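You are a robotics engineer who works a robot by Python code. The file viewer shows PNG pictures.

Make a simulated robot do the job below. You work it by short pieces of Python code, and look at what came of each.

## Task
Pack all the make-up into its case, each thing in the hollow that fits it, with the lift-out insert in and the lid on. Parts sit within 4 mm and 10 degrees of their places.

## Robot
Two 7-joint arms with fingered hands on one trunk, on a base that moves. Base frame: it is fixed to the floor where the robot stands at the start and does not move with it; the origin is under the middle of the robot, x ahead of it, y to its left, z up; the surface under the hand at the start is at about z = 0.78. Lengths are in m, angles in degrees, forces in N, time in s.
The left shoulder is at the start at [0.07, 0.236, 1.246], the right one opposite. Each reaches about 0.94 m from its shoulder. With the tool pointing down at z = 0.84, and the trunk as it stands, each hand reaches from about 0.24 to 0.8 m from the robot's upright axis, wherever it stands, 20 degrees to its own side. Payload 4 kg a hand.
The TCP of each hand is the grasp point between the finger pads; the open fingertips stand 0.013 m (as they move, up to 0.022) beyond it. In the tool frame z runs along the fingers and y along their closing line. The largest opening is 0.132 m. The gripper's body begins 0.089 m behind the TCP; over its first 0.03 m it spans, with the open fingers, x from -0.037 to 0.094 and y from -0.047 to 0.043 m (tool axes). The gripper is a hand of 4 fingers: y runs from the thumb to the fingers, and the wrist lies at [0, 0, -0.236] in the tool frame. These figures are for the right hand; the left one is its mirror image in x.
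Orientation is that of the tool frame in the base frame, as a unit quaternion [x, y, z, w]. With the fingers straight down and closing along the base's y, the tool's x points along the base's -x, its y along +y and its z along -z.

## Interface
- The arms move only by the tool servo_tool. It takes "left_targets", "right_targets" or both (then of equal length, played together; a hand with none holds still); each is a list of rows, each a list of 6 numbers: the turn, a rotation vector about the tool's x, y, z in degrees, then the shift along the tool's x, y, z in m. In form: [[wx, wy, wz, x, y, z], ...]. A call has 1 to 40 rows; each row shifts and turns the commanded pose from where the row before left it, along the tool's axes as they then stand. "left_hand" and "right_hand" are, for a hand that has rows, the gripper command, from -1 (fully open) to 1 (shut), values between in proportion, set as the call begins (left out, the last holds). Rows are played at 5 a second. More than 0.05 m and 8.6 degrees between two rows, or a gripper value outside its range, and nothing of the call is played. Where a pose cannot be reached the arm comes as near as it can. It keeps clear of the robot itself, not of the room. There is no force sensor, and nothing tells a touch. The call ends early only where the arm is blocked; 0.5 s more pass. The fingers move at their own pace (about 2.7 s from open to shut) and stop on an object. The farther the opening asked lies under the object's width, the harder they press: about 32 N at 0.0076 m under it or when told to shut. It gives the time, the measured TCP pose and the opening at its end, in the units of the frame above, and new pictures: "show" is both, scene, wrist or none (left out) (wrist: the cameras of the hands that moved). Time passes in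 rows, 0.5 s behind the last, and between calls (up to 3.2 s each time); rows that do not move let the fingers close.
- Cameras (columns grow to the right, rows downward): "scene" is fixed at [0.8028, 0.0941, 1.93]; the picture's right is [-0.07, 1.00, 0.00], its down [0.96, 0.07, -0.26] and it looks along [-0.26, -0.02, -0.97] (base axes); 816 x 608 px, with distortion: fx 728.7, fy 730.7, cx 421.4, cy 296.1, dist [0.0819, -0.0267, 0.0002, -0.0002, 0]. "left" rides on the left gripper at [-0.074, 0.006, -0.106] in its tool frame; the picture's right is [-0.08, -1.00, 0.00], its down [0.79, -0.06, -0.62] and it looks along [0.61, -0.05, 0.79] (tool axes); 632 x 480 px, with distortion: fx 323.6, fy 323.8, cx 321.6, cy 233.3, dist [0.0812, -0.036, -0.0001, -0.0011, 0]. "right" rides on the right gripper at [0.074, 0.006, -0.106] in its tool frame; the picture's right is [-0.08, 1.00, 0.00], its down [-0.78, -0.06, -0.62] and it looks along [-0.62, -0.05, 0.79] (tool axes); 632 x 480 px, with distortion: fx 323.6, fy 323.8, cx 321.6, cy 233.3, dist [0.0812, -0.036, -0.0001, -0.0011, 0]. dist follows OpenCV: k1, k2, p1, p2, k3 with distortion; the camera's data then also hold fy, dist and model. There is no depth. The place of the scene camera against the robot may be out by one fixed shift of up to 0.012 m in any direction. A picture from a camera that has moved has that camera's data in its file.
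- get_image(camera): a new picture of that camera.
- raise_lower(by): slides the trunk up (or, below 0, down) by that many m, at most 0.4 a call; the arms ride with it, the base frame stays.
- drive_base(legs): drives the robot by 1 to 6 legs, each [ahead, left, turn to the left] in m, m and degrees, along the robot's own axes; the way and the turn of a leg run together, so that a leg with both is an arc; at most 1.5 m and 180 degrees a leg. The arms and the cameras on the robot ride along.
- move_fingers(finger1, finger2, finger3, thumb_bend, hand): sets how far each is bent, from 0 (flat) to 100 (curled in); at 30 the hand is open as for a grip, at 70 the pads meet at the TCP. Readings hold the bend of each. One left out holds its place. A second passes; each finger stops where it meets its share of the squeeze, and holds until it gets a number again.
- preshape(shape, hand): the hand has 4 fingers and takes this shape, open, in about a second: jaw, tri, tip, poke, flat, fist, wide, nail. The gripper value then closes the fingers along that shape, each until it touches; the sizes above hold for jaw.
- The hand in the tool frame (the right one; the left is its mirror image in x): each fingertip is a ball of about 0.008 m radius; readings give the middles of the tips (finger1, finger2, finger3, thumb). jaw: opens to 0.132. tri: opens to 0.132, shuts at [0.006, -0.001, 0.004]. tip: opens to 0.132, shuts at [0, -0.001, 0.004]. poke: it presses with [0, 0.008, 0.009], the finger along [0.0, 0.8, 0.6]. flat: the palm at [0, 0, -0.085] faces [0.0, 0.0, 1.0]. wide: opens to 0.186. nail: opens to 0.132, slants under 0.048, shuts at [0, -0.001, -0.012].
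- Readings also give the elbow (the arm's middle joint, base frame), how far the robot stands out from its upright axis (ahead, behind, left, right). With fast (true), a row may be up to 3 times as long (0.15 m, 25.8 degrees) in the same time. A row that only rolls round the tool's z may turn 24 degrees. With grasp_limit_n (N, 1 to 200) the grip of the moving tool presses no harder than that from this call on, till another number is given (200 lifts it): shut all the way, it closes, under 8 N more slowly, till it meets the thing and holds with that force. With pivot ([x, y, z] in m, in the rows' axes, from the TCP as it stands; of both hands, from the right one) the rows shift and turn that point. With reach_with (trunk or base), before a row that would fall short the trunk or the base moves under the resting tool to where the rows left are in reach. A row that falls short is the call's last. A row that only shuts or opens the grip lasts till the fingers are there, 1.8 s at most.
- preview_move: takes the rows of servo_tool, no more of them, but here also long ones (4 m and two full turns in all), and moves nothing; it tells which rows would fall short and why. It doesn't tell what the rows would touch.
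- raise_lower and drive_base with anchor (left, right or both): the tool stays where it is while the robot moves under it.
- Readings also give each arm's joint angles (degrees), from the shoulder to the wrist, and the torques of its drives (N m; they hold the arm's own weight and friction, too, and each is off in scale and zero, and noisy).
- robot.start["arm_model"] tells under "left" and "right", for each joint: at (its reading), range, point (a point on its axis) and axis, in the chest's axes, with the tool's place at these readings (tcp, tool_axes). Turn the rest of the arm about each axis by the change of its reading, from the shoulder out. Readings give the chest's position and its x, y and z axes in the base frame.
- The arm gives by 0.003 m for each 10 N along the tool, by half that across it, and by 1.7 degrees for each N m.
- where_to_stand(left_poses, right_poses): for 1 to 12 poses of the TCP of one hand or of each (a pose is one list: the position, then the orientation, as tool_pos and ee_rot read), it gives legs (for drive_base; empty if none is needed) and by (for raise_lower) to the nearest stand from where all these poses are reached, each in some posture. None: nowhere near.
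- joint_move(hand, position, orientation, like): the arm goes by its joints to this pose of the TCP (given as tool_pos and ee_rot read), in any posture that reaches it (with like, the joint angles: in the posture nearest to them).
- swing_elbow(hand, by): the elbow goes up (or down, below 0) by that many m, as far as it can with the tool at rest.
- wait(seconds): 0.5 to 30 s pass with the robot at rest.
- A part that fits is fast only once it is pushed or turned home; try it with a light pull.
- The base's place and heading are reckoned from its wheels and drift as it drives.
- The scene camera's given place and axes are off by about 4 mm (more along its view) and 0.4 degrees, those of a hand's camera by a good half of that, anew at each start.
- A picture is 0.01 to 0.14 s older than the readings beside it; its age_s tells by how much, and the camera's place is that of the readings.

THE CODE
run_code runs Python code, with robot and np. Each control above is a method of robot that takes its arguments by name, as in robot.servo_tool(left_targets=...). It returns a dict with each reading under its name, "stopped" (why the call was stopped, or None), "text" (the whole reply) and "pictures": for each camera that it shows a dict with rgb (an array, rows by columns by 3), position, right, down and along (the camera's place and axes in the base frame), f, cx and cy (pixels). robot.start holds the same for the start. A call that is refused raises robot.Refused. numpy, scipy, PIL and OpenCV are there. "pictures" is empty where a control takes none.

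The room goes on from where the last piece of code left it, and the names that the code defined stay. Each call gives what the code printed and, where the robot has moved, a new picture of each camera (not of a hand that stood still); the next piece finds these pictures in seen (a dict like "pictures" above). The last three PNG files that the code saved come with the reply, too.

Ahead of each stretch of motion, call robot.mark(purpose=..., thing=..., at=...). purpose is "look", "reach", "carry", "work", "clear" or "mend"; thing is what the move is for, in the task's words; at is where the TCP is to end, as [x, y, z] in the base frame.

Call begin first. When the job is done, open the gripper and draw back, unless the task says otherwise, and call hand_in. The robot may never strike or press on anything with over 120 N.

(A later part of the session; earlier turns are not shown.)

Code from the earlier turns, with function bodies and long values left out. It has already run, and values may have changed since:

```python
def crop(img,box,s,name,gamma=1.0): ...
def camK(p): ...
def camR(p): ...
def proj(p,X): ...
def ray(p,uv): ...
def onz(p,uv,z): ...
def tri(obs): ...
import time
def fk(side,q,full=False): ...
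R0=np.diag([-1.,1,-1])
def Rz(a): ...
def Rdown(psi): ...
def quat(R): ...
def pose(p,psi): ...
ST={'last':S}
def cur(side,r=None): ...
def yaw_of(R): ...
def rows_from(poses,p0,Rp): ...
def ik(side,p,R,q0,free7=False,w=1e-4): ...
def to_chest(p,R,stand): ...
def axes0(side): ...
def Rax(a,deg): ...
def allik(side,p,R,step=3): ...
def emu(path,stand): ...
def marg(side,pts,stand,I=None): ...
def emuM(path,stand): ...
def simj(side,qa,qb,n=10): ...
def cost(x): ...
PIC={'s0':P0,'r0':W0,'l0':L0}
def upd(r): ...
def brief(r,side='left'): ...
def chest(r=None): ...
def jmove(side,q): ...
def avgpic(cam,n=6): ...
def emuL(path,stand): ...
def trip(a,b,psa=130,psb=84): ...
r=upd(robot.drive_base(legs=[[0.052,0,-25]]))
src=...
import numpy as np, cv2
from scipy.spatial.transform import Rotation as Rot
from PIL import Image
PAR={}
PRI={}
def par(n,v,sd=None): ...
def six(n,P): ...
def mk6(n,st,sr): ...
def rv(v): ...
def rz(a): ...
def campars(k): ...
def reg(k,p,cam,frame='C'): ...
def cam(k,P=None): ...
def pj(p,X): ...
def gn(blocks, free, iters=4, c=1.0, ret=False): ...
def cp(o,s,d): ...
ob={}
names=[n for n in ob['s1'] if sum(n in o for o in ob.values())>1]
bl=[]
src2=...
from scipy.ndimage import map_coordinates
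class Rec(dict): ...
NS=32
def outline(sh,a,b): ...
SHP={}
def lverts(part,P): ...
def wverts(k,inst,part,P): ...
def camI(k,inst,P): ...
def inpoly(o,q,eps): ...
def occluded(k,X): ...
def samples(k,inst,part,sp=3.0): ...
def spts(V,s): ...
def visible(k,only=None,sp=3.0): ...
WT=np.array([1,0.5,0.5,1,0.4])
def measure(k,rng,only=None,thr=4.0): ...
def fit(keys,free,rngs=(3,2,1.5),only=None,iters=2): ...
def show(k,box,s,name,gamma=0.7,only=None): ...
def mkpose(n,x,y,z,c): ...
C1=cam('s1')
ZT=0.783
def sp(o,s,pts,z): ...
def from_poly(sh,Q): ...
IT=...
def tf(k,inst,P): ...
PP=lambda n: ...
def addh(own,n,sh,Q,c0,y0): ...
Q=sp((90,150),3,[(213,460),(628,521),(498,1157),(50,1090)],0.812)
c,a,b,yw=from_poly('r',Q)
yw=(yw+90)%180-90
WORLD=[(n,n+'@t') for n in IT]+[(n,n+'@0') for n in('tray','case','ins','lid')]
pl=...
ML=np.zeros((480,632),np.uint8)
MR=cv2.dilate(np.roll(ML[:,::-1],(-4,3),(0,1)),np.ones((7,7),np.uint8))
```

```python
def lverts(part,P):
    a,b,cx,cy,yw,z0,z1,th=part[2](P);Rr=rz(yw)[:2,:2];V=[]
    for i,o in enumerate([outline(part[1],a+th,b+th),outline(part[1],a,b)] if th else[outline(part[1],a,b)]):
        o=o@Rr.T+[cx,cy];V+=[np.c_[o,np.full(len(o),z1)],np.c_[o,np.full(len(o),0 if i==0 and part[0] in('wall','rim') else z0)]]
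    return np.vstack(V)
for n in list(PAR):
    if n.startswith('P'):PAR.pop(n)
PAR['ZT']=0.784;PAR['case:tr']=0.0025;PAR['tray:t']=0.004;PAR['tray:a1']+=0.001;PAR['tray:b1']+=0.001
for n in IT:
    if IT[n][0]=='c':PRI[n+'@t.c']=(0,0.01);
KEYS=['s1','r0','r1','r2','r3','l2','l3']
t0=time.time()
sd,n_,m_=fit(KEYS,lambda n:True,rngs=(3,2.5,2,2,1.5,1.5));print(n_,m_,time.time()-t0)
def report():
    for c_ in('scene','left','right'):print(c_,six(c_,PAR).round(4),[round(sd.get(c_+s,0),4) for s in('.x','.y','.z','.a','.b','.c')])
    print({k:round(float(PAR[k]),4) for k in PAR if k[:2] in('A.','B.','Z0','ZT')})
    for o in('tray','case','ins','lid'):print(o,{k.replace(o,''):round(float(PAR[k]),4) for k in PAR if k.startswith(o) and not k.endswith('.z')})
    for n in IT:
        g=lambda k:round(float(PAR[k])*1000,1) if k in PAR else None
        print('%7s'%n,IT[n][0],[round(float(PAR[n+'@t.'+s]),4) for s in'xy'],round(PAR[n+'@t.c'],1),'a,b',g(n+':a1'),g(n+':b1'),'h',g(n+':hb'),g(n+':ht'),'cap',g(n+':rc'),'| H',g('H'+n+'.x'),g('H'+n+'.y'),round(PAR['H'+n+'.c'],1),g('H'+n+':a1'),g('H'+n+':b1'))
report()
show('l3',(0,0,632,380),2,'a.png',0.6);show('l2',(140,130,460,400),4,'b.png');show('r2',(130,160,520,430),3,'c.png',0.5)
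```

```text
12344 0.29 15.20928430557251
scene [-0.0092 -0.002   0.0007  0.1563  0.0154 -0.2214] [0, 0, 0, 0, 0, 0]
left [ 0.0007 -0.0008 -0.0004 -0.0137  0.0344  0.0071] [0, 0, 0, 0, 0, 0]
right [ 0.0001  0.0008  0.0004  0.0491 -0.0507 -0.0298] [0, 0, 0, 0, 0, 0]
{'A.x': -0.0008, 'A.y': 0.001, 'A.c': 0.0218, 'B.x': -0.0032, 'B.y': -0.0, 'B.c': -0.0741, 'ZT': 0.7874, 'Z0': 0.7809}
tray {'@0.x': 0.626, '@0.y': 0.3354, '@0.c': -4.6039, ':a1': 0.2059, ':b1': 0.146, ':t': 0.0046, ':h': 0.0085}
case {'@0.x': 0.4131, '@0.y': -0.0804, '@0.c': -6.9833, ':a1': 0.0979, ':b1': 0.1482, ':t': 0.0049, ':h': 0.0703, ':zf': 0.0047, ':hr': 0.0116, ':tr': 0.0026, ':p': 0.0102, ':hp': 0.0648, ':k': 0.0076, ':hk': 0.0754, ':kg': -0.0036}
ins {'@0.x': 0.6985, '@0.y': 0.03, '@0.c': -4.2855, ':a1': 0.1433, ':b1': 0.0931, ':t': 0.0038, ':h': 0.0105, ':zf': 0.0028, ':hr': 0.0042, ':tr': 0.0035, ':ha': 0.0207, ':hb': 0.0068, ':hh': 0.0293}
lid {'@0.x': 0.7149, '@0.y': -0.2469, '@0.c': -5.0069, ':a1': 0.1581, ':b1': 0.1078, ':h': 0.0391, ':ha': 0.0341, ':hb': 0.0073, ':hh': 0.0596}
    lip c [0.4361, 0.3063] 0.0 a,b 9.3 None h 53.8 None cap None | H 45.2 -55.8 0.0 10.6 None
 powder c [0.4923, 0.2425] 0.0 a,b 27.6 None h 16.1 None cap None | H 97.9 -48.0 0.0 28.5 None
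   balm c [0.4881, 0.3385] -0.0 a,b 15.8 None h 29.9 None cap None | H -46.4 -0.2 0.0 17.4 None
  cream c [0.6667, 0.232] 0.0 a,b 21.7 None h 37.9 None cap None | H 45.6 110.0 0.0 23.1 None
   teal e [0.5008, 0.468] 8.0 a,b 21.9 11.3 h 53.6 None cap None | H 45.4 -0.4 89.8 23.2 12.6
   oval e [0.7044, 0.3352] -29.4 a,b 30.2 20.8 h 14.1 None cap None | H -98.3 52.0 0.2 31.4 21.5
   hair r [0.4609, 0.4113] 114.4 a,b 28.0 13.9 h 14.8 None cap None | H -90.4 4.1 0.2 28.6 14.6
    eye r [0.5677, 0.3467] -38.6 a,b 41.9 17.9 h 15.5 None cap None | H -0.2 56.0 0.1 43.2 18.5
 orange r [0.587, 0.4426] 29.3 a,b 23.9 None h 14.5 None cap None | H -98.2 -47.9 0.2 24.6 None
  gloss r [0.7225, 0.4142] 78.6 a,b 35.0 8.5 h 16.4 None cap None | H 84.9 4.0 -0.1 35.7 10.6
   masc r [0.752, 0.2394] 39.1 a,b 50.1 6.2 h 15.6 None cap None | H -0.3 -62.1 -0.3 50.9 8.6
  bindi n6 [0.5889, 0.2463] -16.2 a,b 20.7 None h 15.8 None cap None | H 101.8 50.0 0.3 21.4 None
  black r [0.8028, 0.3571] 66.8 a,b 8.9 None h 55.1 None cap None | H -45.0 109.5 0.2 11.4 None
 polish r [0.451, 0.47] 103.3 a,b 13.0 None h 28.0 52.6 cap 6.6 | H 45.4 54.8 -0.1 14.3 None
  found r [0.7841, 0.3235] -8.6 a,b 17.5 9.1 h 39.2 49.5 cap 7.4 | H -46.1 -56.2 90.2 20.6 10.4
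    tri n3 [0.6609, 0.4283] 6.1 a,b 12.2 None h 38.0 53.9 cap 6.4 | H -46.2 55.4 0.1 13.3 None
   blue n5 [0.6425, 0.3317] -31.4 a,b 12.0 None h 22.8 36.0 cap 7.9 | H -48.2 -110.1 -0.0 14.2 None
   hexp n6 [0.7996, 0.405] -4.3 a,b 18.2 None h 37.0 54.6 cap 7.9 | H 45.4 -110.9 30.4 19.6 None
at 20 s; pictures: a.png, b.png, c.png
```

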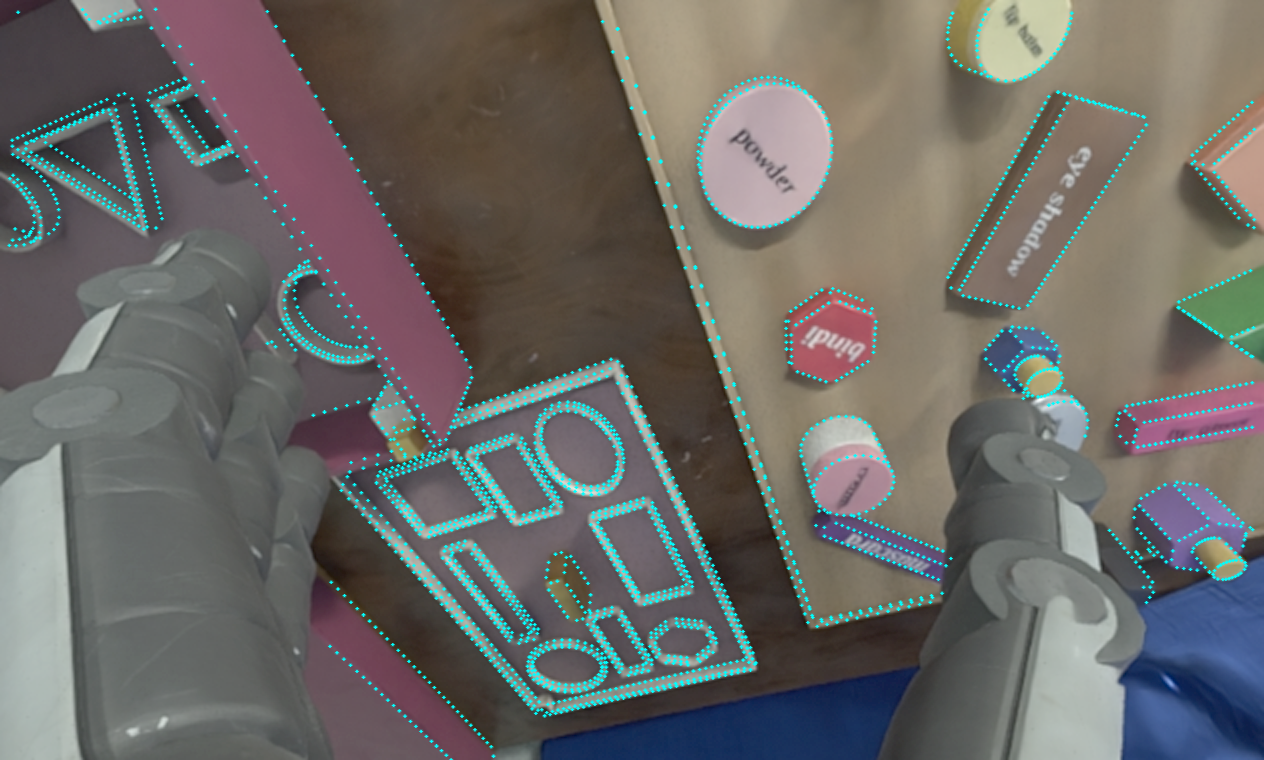

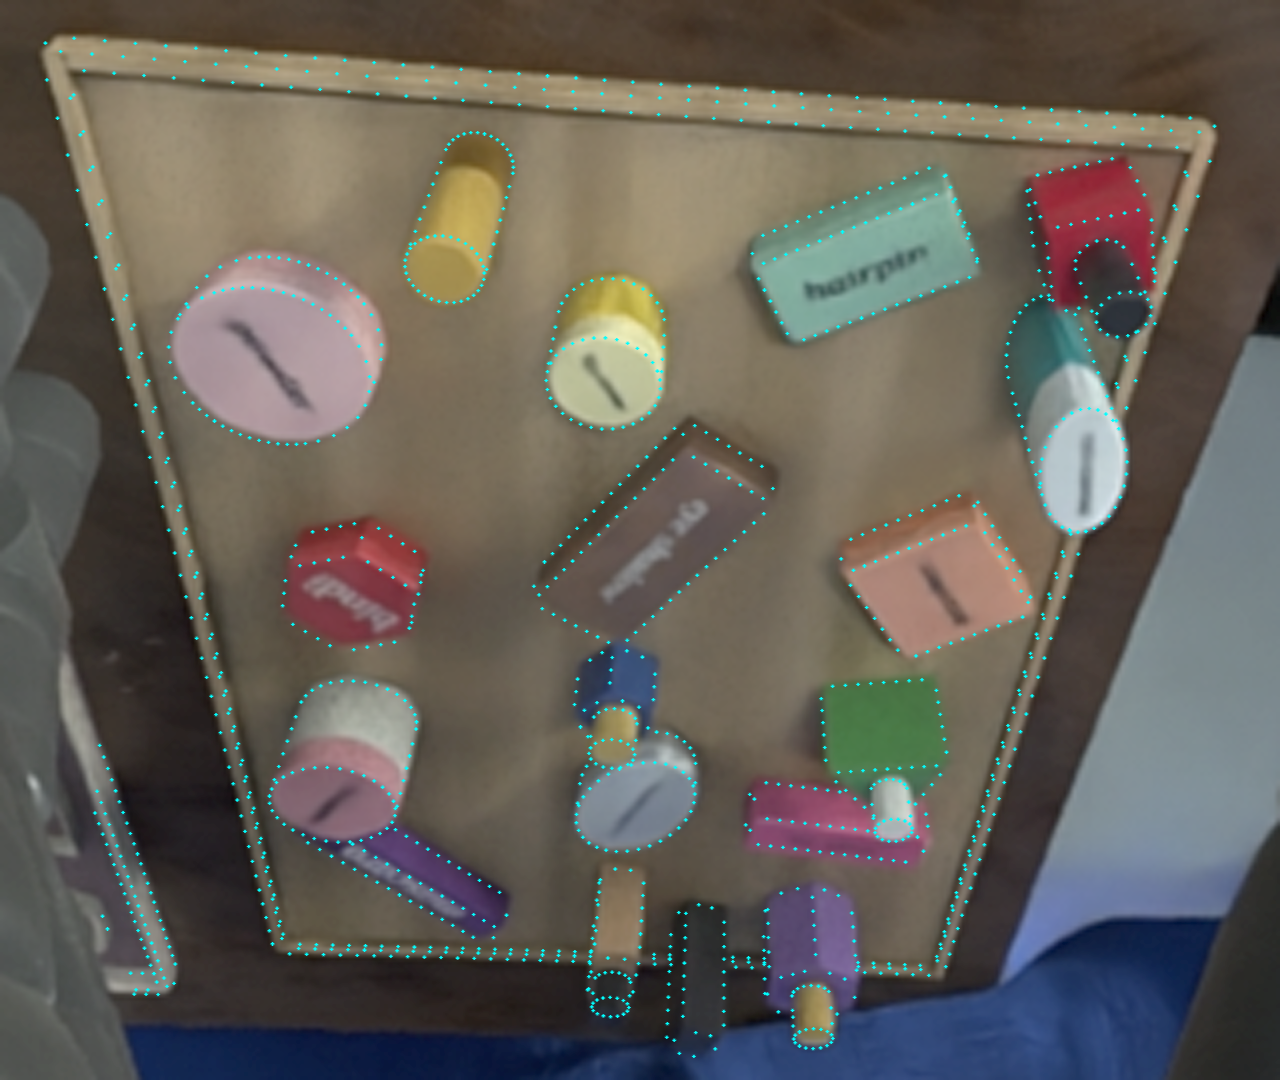

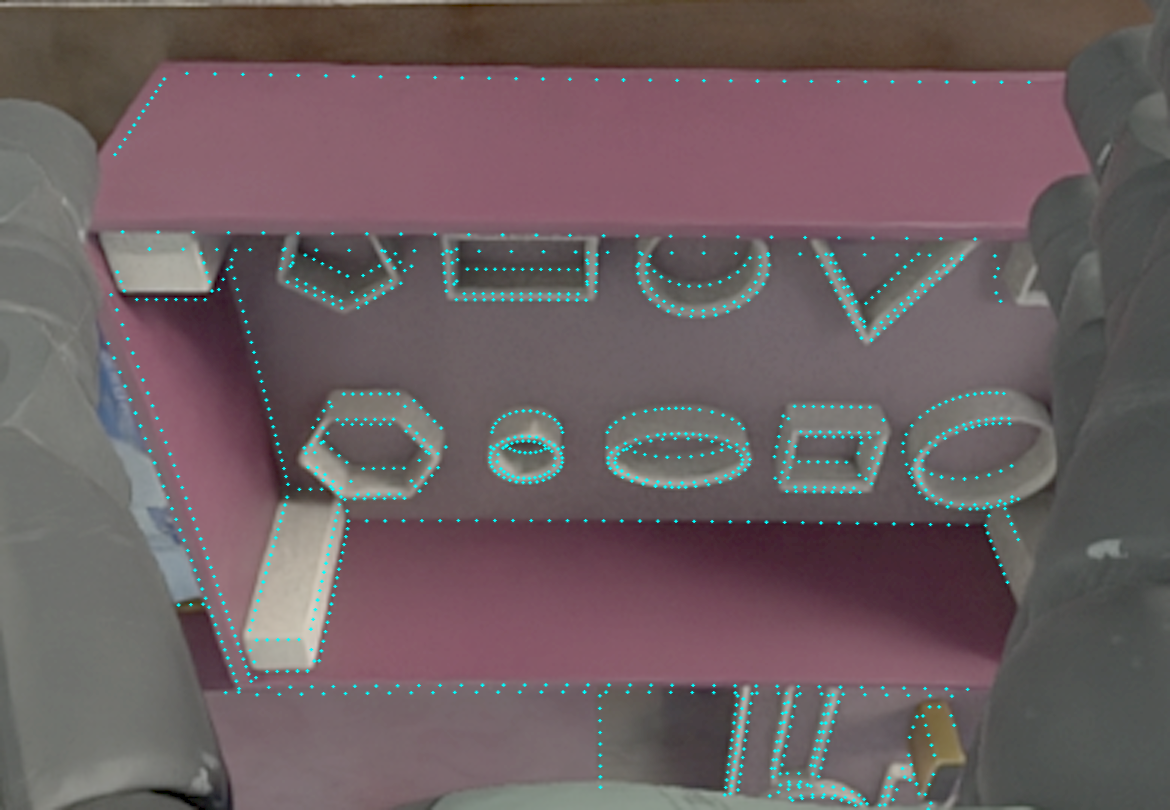

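```python
Rec.__bool__=lambda s:True
PAR['Z0']=0.7795;PAR['case:kg']=0;PAR['case:k']=0.0055;PAR['case:t']=0.004;PAR['ins:hh']=0.034
PRI['case:kg']=(0,0.0003)
t0=time.time()
sd,n_,m_=fit(KEYS,lambda n:True,rngs=(3,3,2.5,2,2,1.5,1.5,1.2));print(n_,m_,time.time()-t0)
report()
for k in KEYS[1:]:print(k,six(k,PAR).round(4))
show('r0',(0,0,450,320),3,'a.png',0.6);show('l2',(140,130,460,400),4,'b.png');show('r2',(130,160,520,430),3,'c.png',0.5)
```

```text
12227 0.22 27.940625429153442
scene [-0.0095 -0.0051  0.0036  0.2845 -0.0429 -0.3754] [np.float64(0.002), np.float64(0.0022), np.float64(0.002), np.float64(0.0984), np.float64(0.0896), np.float64(0.0986)]
left [ 0.0023 -0.0001 -0.0019 -0.1238  0.2838 -0.0192] [np.float64(0.0009), np.float64(0.0006), np.float64(0.001), np.float64(0.0544), np.float64(0.0795), np.float64(0.086)]
right [ 0.0016  0.0029  0.0001 -0.1138 -0.1648 -0.1144] [np.float64(0.001), np.float64(0.0008), np.float64(0.001), np.float64(0.0521), np.float64(0.0792), np.float64(0.0776)]
{'A.x': -0.0015, 'A.y': -0.0004, 'A.c': -0.0505, 'B.x': -0.0, 'B.y': -0.0009, 'B.c': -0.0174, 'ZT': 0.789, 'Z0': 0.7835}
tray {'@0.x': 0.6262, '@0.y': 0.3348, '@0.c': -4.7487, ':a1': 0.205, ':b1': 0.1453, ':t': 0.0046, ':h': 0.0079}
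case {'@0.x': 0.4129, '@0.y': -0.0792, '@0.c': -7.0844, ':a1': 0.0974, ':b1': 0.1474, ':t': 0.0051, ':h': 0.0689, ':zf': 0.0059, ':hr': 0.012, ':tr': 0.0028, ':p': 0.0103, ':hp': 0.0648, ':k': 0.0057, ':hk': 0.0814, ':kg': 0.0}
ins {'@0.x': 0.6974, '@0.y': 0.0303, '@0.c': -4.4149, ':a1': 0.1429, ':b1': 0.0929, ':t': 0.0038, ':h': 0.0095, ':zf': 0.0016, ':hr': 0.0044, ':tr': 0.0035, ':ha': 0.0206, ':hb': 0.0066, ':hh': 0.0292}
lid {'@0.x': 0.7131, '@0.y': -0.2453, '@0.c': -5.1786, ':a1': 0.1574, ':b1': 0.1073, ':h': 0.0385, ':ha': 0.0339, ':hb': 0.0073, ':hh': 0.0593}
    lip c [0.4374, 0.3061] 0.0 a,b 9.2 None h 54.4 None cap None | H 44.6 -54.9 0.0 10.3 None
 powder c [0.4922, 0.2432] 0.0 a,b 27.6 None h 15.5 None cap None | H 97.7 -47.8 0.0 28.4 None
   balm c [0.4883, 0.3388] -0.0 a,b 15.7 None h 29.5 None cap None | H -44.8 -0.1 0.0 17.0 None
  cream c [0.6658, 0.2322] -0.0 a,b 21.7 None h 37.7 None cap None | H 44.7 109.4 0.0 22.8 None
   teal e [0.5019, 0.4672] 7.8 a,b 21.8 11.3 h 53.9 None cap None | H 44.7 -0.1 89.8 22.8 12.4
   oval e [0.7042, 0.3347] -30.7 a,b 30.6 20.8 h 13.5 None cap None | H -97.9 51.9 0.2 31.4 21.5
   hair r [0.4622, 0.4107] 114.3 a,b 27.9 13.9 h 15.3 None cap None | H -90.1 4.0 0.2 28.6 14.6
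    eye r [0.5674, 0.3471] -39.0 a,b 42.0 17.9 h 15.0 None cap None | H -0.1 55.9 0.1 43.1 18.5
 orange r [0.5873, 0.4419] 28.5 a,b 23.9 None h 14.6 None cap None | H -97.9 -47.9 0.3 24.6 None
  gloss r [0.723, 0.4126] 78.2 a,b 35.0 10.1 h 17.7 None cap None | H 84.8 4.0 -0.1 35.6 10.6
   masc r [0.751, 0.2394] 38.6 a,b 49.9 6.4 h 13.9 None cap None | H -0.2 -61.8 -0.3 50.7 8.7
  bindi n6 [0.5881, 0.2467] -16.5 a,b 20.6 None h 15.6 None cap None | H 101.7 49.9 0.4 21.4 None
  black r [0.8018, 0.3567] 67.7 a,b 8.9 None h 53.8 None cap None | H -46.1 110.6 0.2 11.3 None
 polish r [0.4523, 0.4693] 103.1 a,b 13.0 None h 28.4 52.9 cap 6.6 | H 44.7 54.6 0.3 14.1 None
  found r [0.7831, 0.323] -8.7 a,b 18.7 9.1 h 38.1 49.5 cap 7.3 | H -44.7 -55.2 90.4 20.1 10.5
    tri n3 [0.6602, 0.4276] 6.5 a,b 12.0 None h 37.9 53.6 cap 6.7 | H -46.4 55.0 0.0 14.1 None
   blue n5 [0.6417, 0.3317] -30.8 a,b 12.0 None h 22.4 35.7 cap 7.8 | H -46.0 -108.8 -0.1 14.0 None
   hexp n6 [0.7985, 0.4044] -4.4 a,b 18.2 None h 36.4 53.7 cap 7.8 | H 44.8 -109.7 30.3 19.2 None
r0 [-0.      0.     -0.     -0.0231 -0.0086 -0.0072]
r1 [ 0.     -0.     -0.0001 -0.0079  0.0042 -0.024 ]
r2 [ 0.      0.      0.0002 -0.0122 -0.0036  0.0102]
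r3 [-0.      0.     -0.0001  0.033  -0.0068  0.0107]
l2 [-0.     -0.     -0.0001 -0.003   0.0238 -0.0168]
l3 [ 0.0001  0.      0.     -0.0081  0.0018  0.0151]
at 20 s; pictures: a.png, b.png, c.png
```

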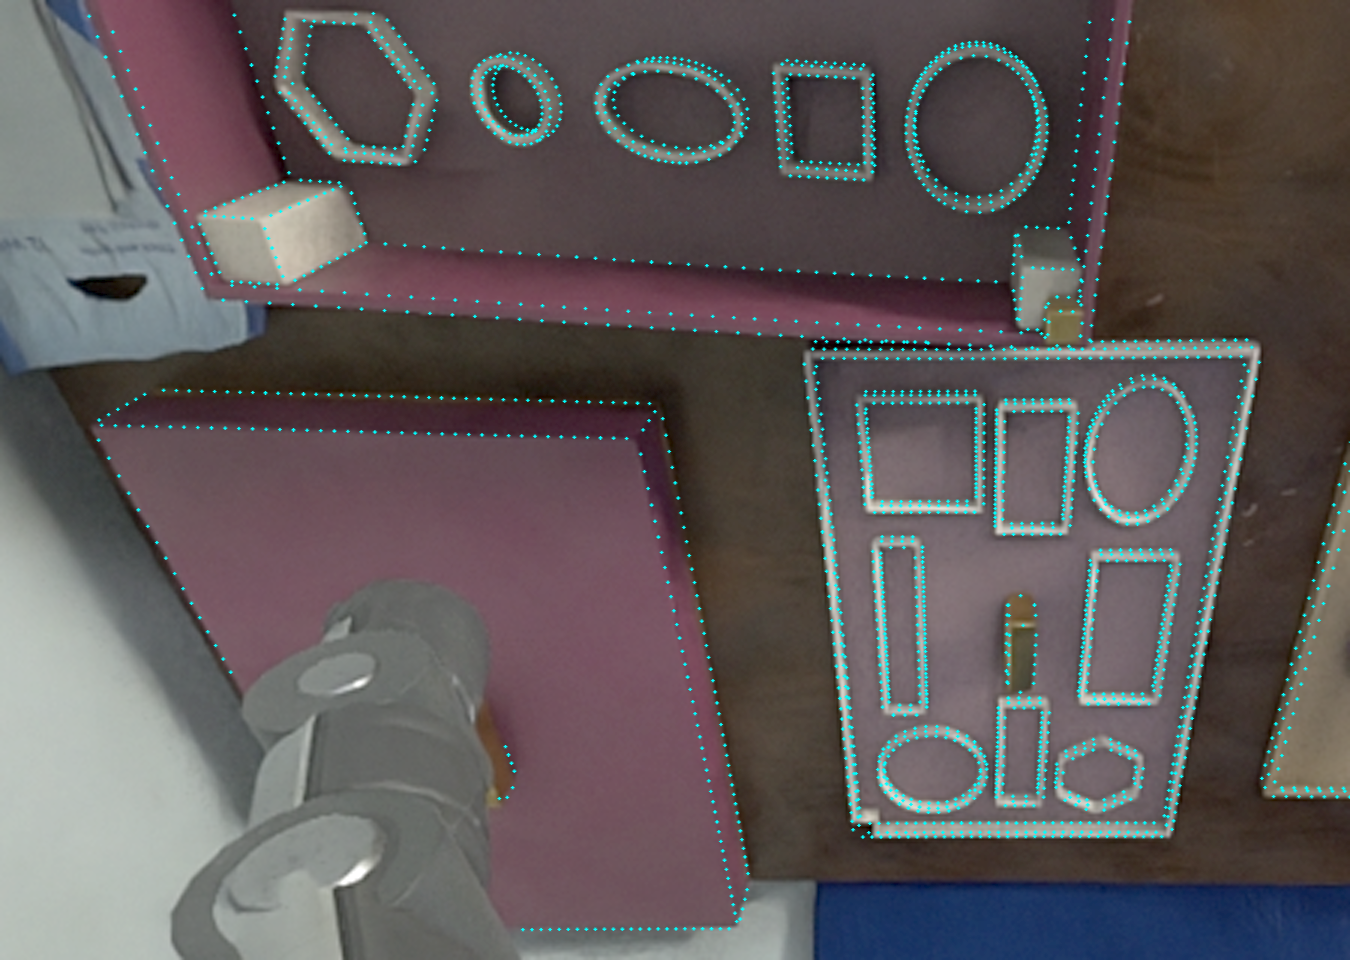

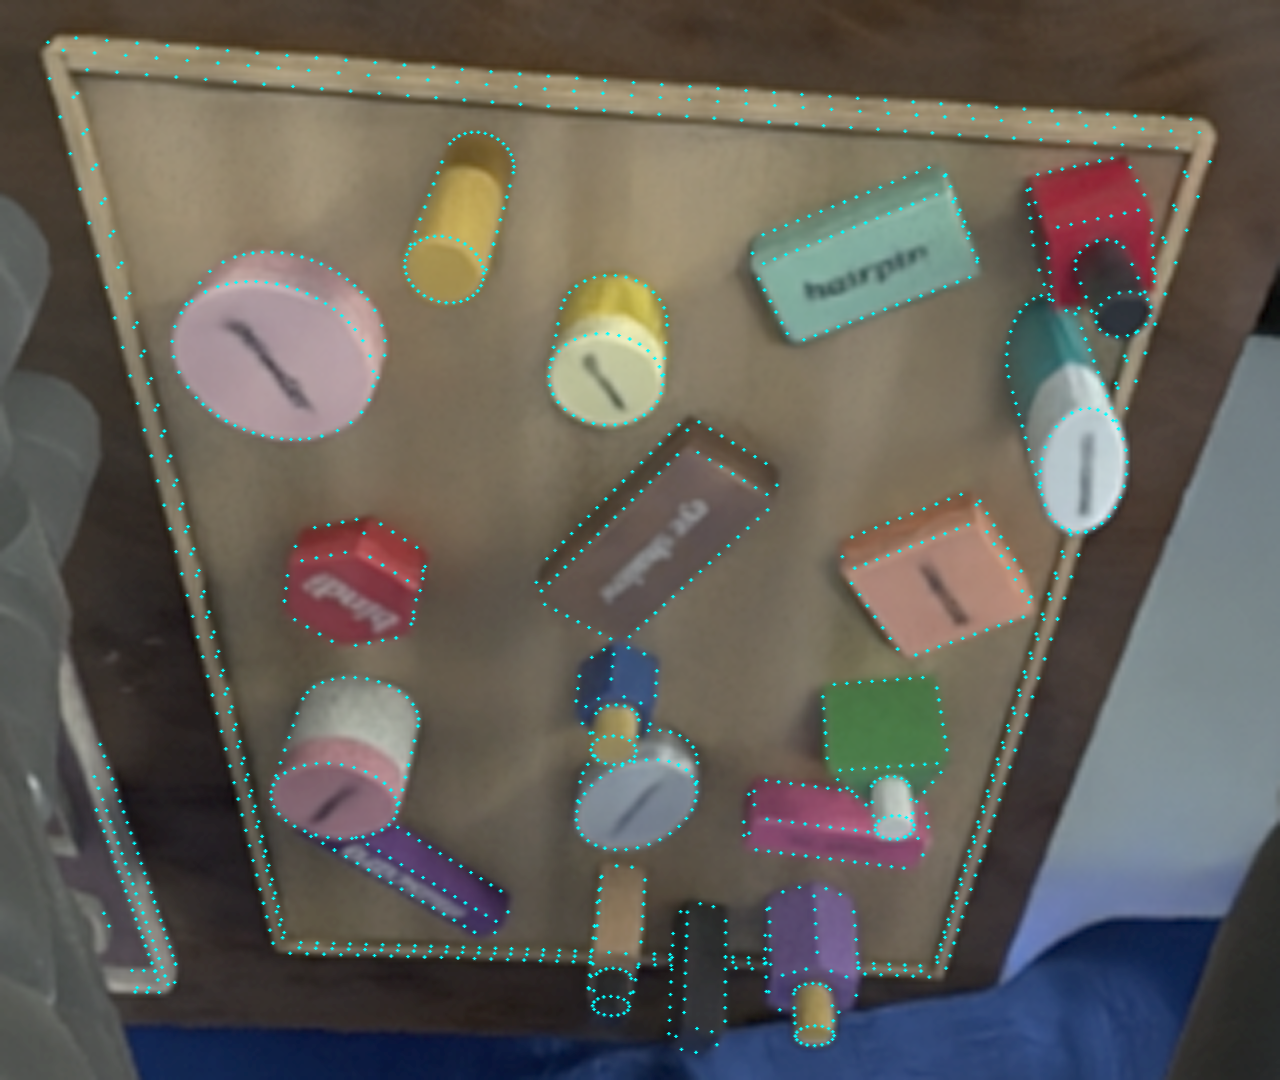

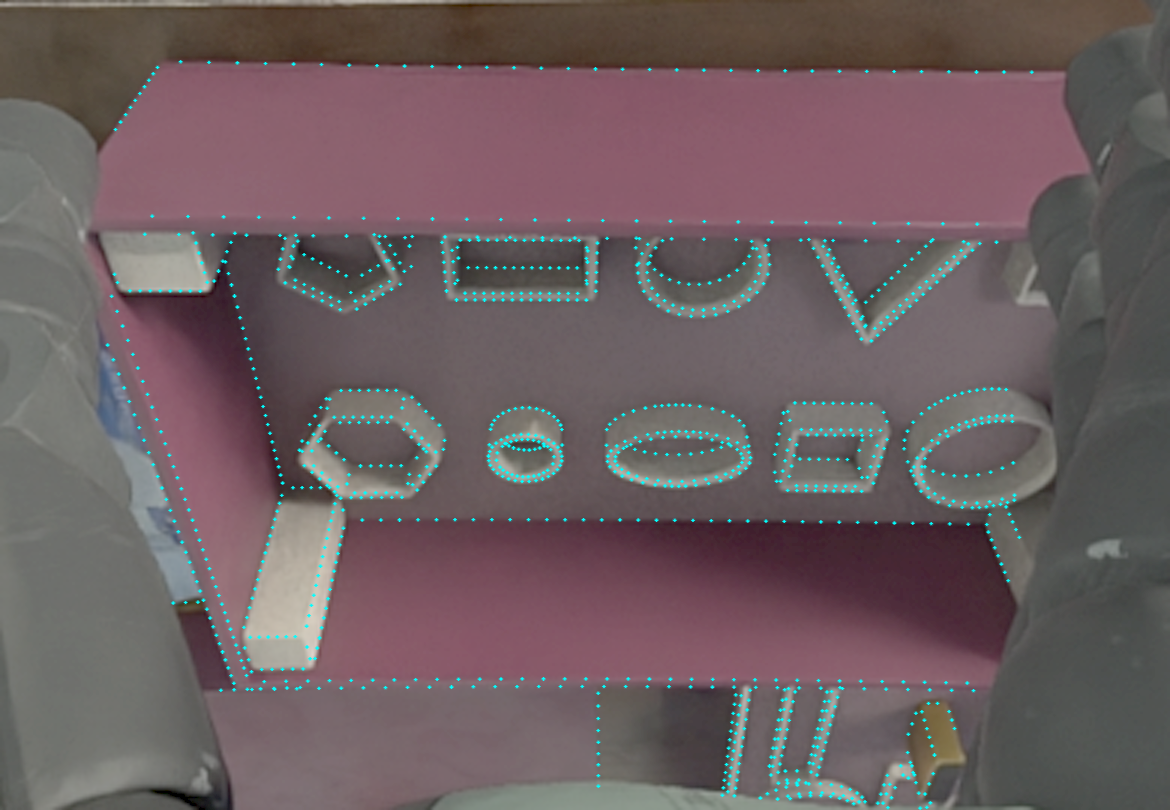

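```python
PIC['l3']['tcp']=cur('left')
def toolcam(k):
    c=camI(k,('', '@h'),PAR);hp,hR=PIC[k]['tcp']
    R=c['R']@hR;return dict(c,position=hR.T@(c['position']-hp),R=R,right=R[0],down=R[1],along=R[2])
TC=toolcam('l3');print(TC['position'],TC['R'])
def onx(c,uv,x):
    d=ray(c,uv);t=(x-c['position'][0])/d[:,0];return c['position']+d*t[:,None]
print('finger',onx(TC,[(70,143),(38,205),(108,140),(60,400)],-0.033).round(4))
print('thumb',onx(TC,[(522,232),(518,290),(499,222),(500,440)],-0.011).round(4))
tips=np.array(ST['last']['left_fingertips']);print(tips)
im=cv2.resize((255*(PIC['l2']['rgb']/255.)**0.55).astype(np.uint8),None,fx=2,fy=2,interpolation=cv2.INTER_CUBIC)
def sph(c,X,r):
    d=X-c['position'];D=np.linalg.norm(d);d/=D;u=np.cross(d,[0.3,1,0.2]);u/=np.linalg.norm(u);v=np.cross(d,u);t=np.linspace(0,2*np.pi,40)
    return pj(c,X-d*r*r/D+r*np.sqrt(1-r*r/D/D)*(np.outer(np.cos(t),u)+np.outer(np.sin(t),v)))
for t in tips:cv2.polylines(im,[((sph(TC,t,0.008)+.5)*2).astype(np.int32)],True,(0,255,255),1,cv2.LINE_AA)
Image.fromarray(im).save('a.png')
crop(PIC['s1']['rgb'],(580,30,780,200),5,'b.png',0.6)
crop(PIC['s2']['rgb'],(200,0,340,120),7,'c.png',0.6)
```

```text
[-0.07661003  0.0023224  -0.10698222] [[-0.07676794 -0.99704069  0.00406735]
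 [ 0.78656866 -0.06306836 -0.61427366]
 [ 0.61271236 -0.04395727  0.78908258]]
finger [[-0.033   0.0706 -0.0166]
 [-0.033   0.0594 -0.0473]
 [-0.033   0.0625 -0.0125]
 [-0.033   0.031  -0.0871]]
thumb [[-0.011  -0.0731 -0.0145]
 [-0.011  -0.0581 -0.0428]
 [-0.011  -0.0674 -0.0091]
 [-0.011  -0.0358 -0.0813]]
[[-0.0231  0.0736  0.005 ]
 [ 0.0003  0.074   0.0051]
 [ 0.0227  0.0738  0.0055]
 [-0.0007 -0.0751  0.0038]]
at 20 s; pictures: a.png, b.png, c.png
```

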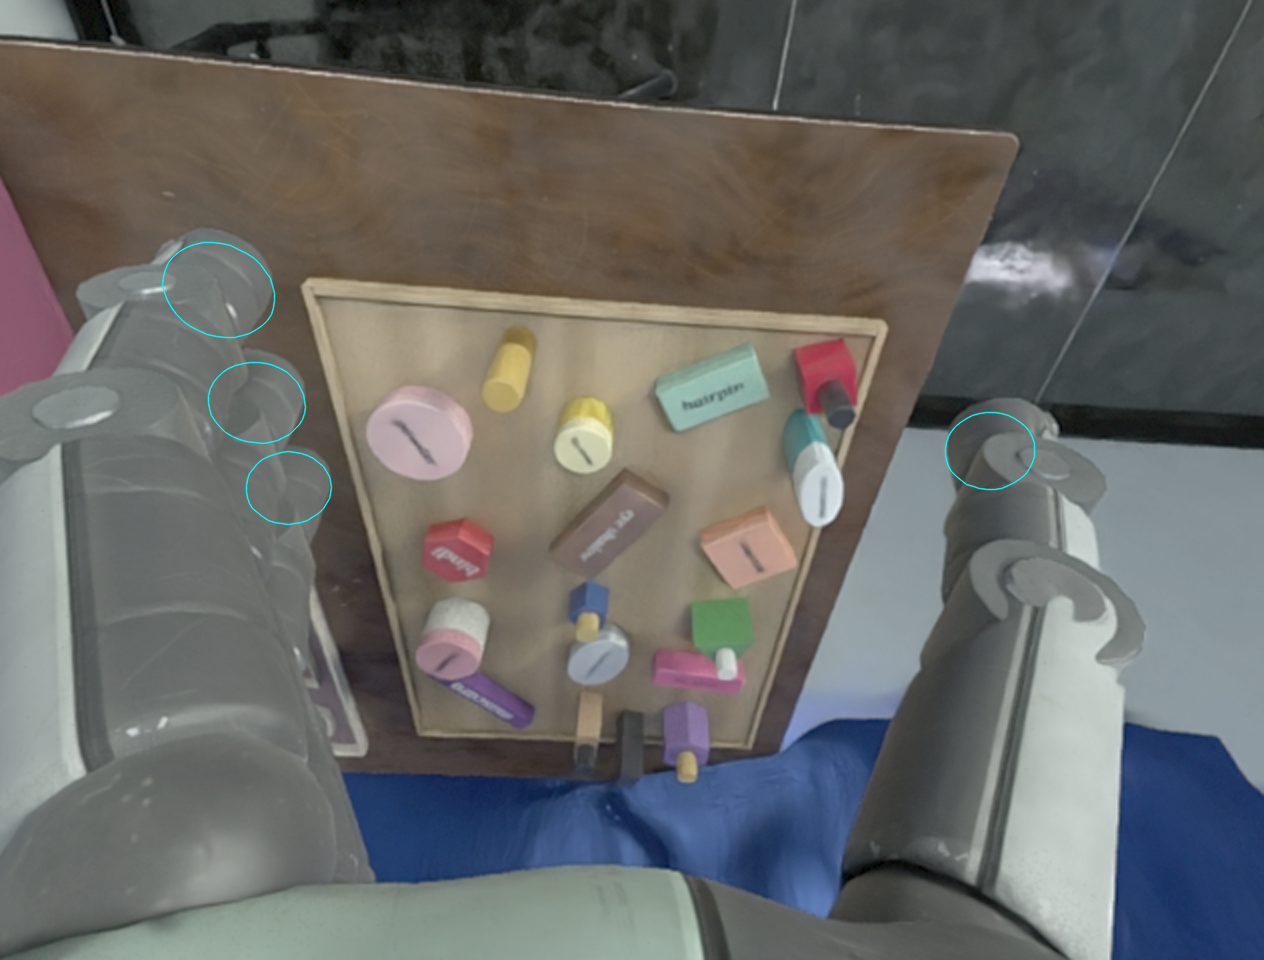

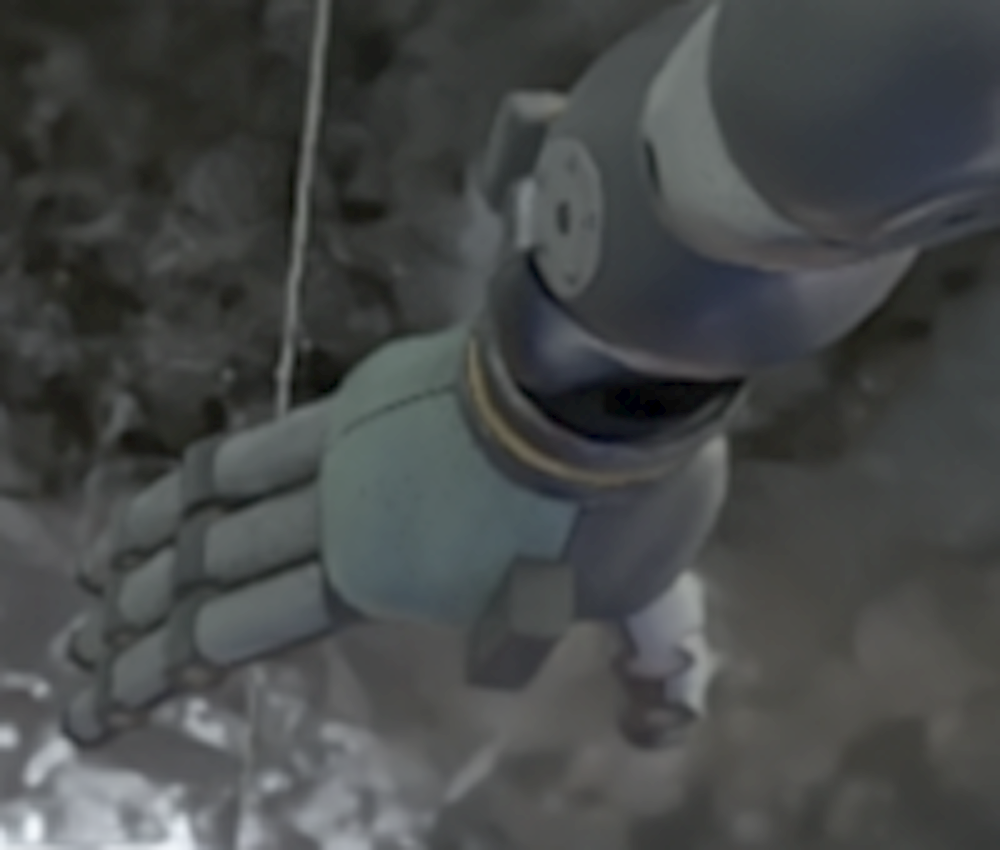

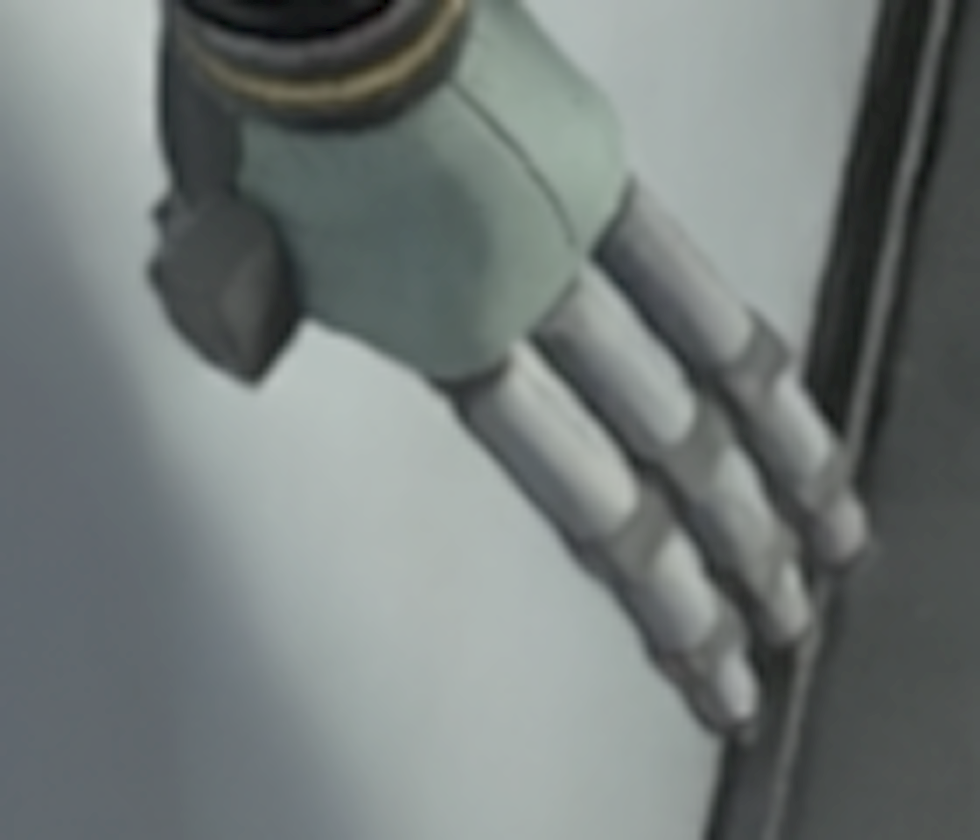

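```python
src3=r'''
PSI={'v':150.2};LOG=[]
def unwrap(psi,ref): return ref+(psi-ref+180)%360-180
def blend(pts,rad):
    pts=[np.array(p,float) for p in pts];out=[pts[0]]
    def line(a,b):
        n=max(1,int(np.linalg.norm(b-a)/0.001));return [a+(b-a)*t for t in np.arange(1,n+1)/n]
    for i in range(1,len(pts)-1):
        a,b,c=out[-1],pts[i],pts[i+1];r_=rad[i-1] if hasattr(rad,'__len__') else rad
        ri,ro=r_ if hasattr(r_,'__len__') else (r_,r_)
        la,lc=np.linalg.norm(a-b),np.linalg.norm(c-b)
        u=b+(a-b)*min(ri/(la+1e-9),1);v=b+(c-b)*min(ro/(lc+1e-9),0.5 if i<len(pts)-2 else 1)
        out+=line(a,u);out+=[(1-t)**2*u+2*t*(1-t)*b+t*t*v for t in np.linspace(0,1,60)[1:]]
    out+=line(out[-1],pts[-1]);return np.array(out)
def traj(pts,psi,rad=0.03,vmax=0.04,acc=0.012,turn=(0,1),vend=None,vstart=None,tilt=None):
    p0,Rc=cur('left');psi0=unwrap(yaw_of(Rc),PSI['v'])
    P=blend([p0]+list(pts),rad);s=np.r_[0,np.cumsum(np.linalg.norm(np.diff(P,axis=0),axis=1)+1e-9)]
    S_=np.linspace(0,s[-1],600);P=np.c_[[np.interp(S_,s,P[:,i]) for i in range(3)]].T
    a,b=turn
    if b<=0 or a>0 and isinstance(b,float) and b<0:b=s[-1]+b
    elif b==1:b=s[-1]
    u=np.clip((S_-a)/max(b-a,1e-6),0,1);u=0.5*u+0.5*(3*u*u-2*u**3);Y=psi0+(psi-psi0)*u
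    ds=np.maximum(np.diff(S_),np.abs(np.diff(Y))/8.0*vmax)
    v=np.full(600,vmax)
    if vend:v[S_>s[-1]-vend[0]]=vend[1]
    if vstart:v[S_<vstart[0]]=vstart[1]
    v[0]=v[-1]=0
    for i in range(1,600):v[i]=min(v[i],np.sqrt(v[i-1]**2+2*acc*ds[i-1]))
    for i in range(598,-1,-1):v[i]=min(v[i],np.sqrt(v[i+1]**2+2*acc*ds[i]))
    T=np.r_[0,np.cumsum(2*ds/(v[1:]+v[:-1]))];n=int(np.ceil(T[-1]));tt=np.arange(1,n+1)*T[-1]/n
    e0=Rot.from_matrix(Rc@Rdown(psi0).T).as_rotvec();e1=np.radians(tilt) if tilt is not None else np.zeros(3)
    poses=[]
    for t in tt:
        w=t/T[-1];poses.append((np.array([np.interp(t,T,P[:,i]) for i in range(3)]),Rot.from_rotvec(e0*(1-w)+e1*w).as_matrix()@Rdown(np.interp(t,T,Y))))
    return poses,rows_from(poses,p0,Rc)
def gval(o):return float(np.clip(1-2*o/0.132,-1,1))
def go(pts,psi,opening=None,check=True,extra={},**kw):
    poses,rows=traj(pts,psi,**kw)
    assert len(rows)<=40,len(rows)
    if check:
        t=robot.preview_move(left_targets=rows)['text']
        if not t.startswith('every row'):raise RuntimeError(t)
    a=dict(left_targets=rows,**extra)
    if opening is not None:a['left_hand']=gval(opening)
    r=upd(robot.servo_tool(**a));PSI['v']=psi
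    p,R=cur('left');e=p-poses[-1][0];er=Rot.from_matrix(R@poses[-1][1].T).as_rotvec(degrees=True)
    LOG.append(r);print('rows',len(rows),'err mm',(e*1000).round(1),'deg',er.round(2),'open',r['left_opening'],'q',np.round(r['left_joint angles']).astype(int).tolist(),'t',r['time'])
    return r
MNT=dict(p=np.array([-0.074,0.006,-0.106]))
def snap(k,n=4,inst=None,mask=None):
    p=avgpic('left',n);reg(k,p,'left');p['tcp']=cur('left');p['inst']=list(inst or WORLD);p['tips']=np.array(ST['last']['left_fingertips']);p['mask']=mask
    return p
'''
exec(src3)
def ipos(n):return np.array([PAR[n+'@t.x'],PAR[n+'@t.y'],PAR['ZT']])
tgt=ipos('cream')+[0,0,0.085]
robot.mark(purpose='reach',thing='cream jar',at=(ipos('cream')+[0,0,0.04]).round(3).tolist())
r=go([tgt+[0,0,0.05],tgt],83,opening=0.062,rad=[(0.15,0.05)],turn=(0,-0.02))
print(r['left_fingertips'],r['left_bend'])
p=snap('l4');print(p['tcp'][1].T@(p['position']-p['tcp'][0]))
c=show('l4',(0,0,632,480),2,'a.png',0.6)
```

```text
rows 13 err mm [0.5 2.7 0.9] deg [ 0.08 -0.09  0.19] open 0.0617 q [84, 51, -121, 87, -54, -2, -35] t 23.2
[[-0.0236, 0.0376, 0.0046], [0.0003, 0.0381, 0.0053], [0.0235, 0.0379, 0.0055], [0.0011, -0.0409, 0.0042]] [52.0, 52.0, 52.0, 51.0]
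[-0.07291018  0.00713481 -0.10680065]
at 23 s; pictures: scene, left, a.png
```

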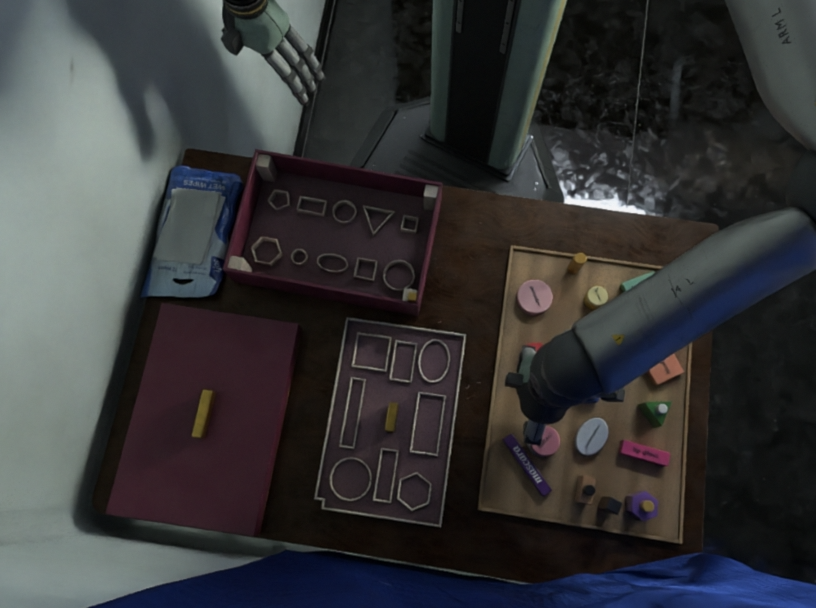

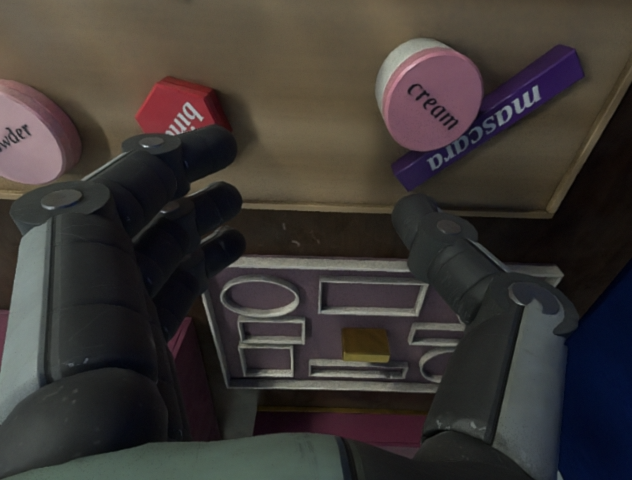

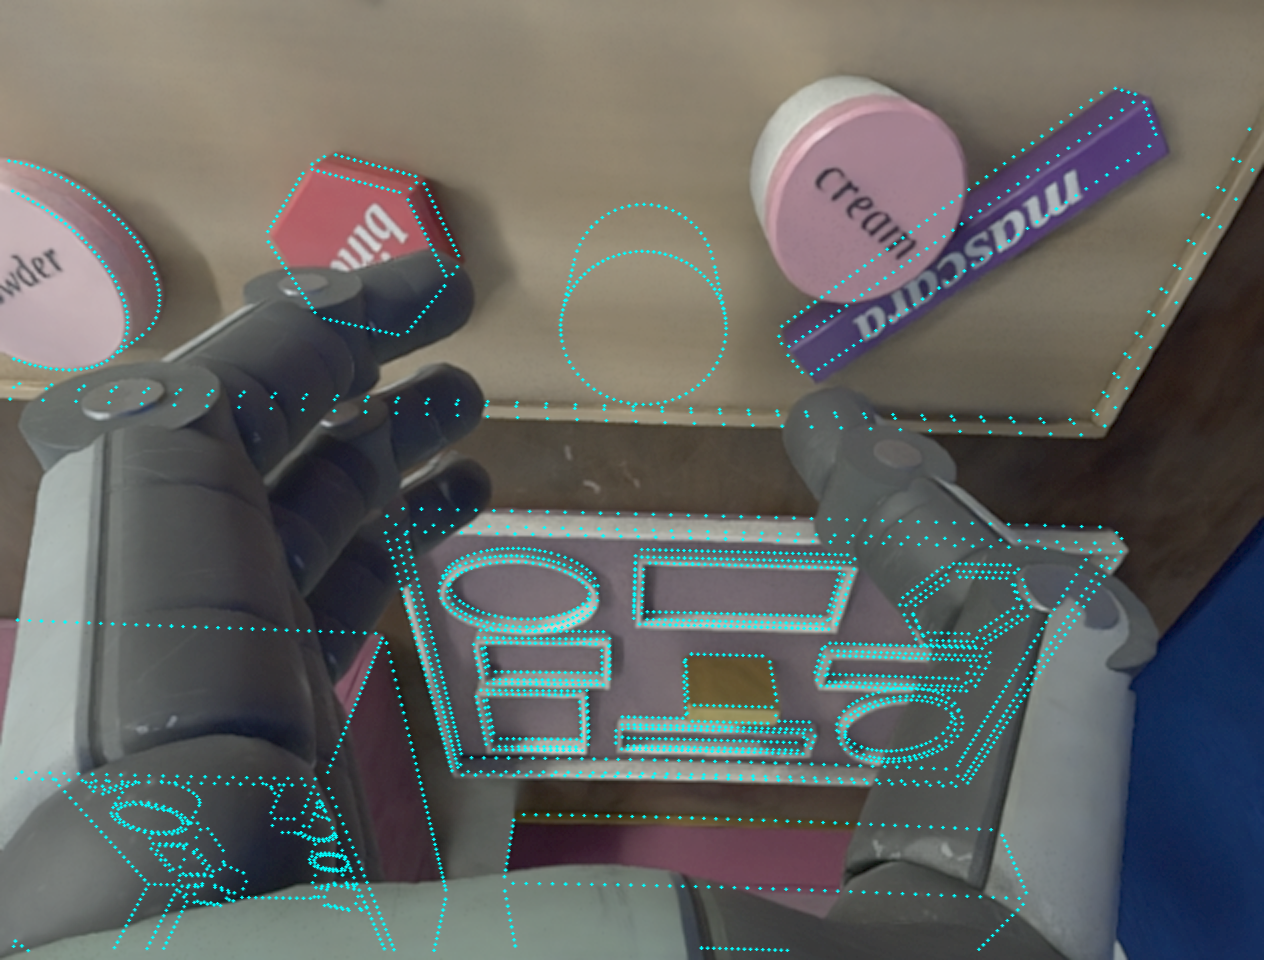

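```python
PIC['s3']=avgpic('scene',8);reg('s3',PIC['s3'],'scene');PIC['s3']['inst']=list(WORLD);PIC['s3']['mask']=None
show('s3',(470,230,720,560),3,'a.png')
show('s3',(90,135,480,550),3,'b.png',0.6)
print(LOG[-1]['text'])
ST_=ST['last'];ST['last']={'left_tool_pos':[0.4754,0.1912,0.9998],'left_ee_rot':quat(Rdown(150.2))};PSI['v']=150
ps,rows=traj([tgt+[0,0,0.05],tgt],83,rad=[(0.15,0.05)],turn=(0,-0.02));ST['last']=ST_;PSI['v']=83
for p,R in ps:print(p.round(3),round(yaw_of(R),1))
```

```text
time: 23.2
left_tool_pos: [0.6663, 0.2349, 0.8749]
left_ee_rot: [-0.664, 0.748, 0.0, 0.001]
left_opening: 0.0617
left_shape: jaw
left_bend: [52.0, 52.0, 52.0, 51.0]
left_fingertips: [[-0.0236, 0.0376, 0.0046], [0.0003, 0.0381, 0.0053], [0.0235, 0.0379, 0.0055], [0.0011, -0.0409, 0.0042]]
left_joint angles: [83.9, 50.7, -120.8, 87.2, -54.3, -2.5, -35.1]
left_joint torques: [18.93, 0.96, 8.48, 0.01, -0.17, -0.09, 0.0]
left_elbow: [0.535, 0.4241, 1.3527]
right_tool_pos: [0.1807, -0.1955, 0.9159]
right_ee_rot: [0.229, 0.973, 0.002, 0.001]
right_opening: 0.1317
right_shape: jaw
right_bend: [30.0, 30.0, 30.0, 30.0]
right_fingertips: [[0.0231, 0.0735, 0.005], [-0.0004, 0.0745, 0.0049], [-0.0225, 0.0739, 0.0046], [0.0, -0.0751, 0.004]]
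right_joint angles: [-36.5, 1.9, -2.7, 139.9, 0.5, -103.3, -85.7]
right_joint torques: [-0.02, -0.18, 0.37, 5.16, -0.11, -0.21, -0.11]
right_elbow: [-0.1514, -0.0639, 1.0983]
left joints allow a turn about the tool's z of: [140.0, -220.0]
trunk travel left (down, up): [-0.874, 0.066]
robot x, y, heading: [0.0491, 0.1152, -24.9]
stands out: [0.58, 0.288, 0.569, 0.311]
chest position: [0.054, 0.1117, 1.3969]
chest axes: [[0.9069, -0.4213, -0.0019], [0.4213, 0.9069, -0.001], [0.0022, 0.0, 1.0]]
[0.48  0.192 0.998] 149.3
[0.494 0.195 0.992] 146.2
[0.513 0.199 0.985] 140.8
[0.534 0.204 0.976] 133.5
[0.553 0.208 0.968] 126.0
[0.571 0.212 0.96 ] 118.4
[0.589 0.216 0.951] 110.8
[0.607 0.219 0.942] 103.2
[0.625 0.223 0.93 ] 95.7
[0.645 0.228 0.914] 88.4
[0.66  0.231 0.894] 83.2
[0.665 0.232 0.879] 83.0
[0.666 0.232 0.874] 83.0
at 23 s; pictures: a.png, b.png
```

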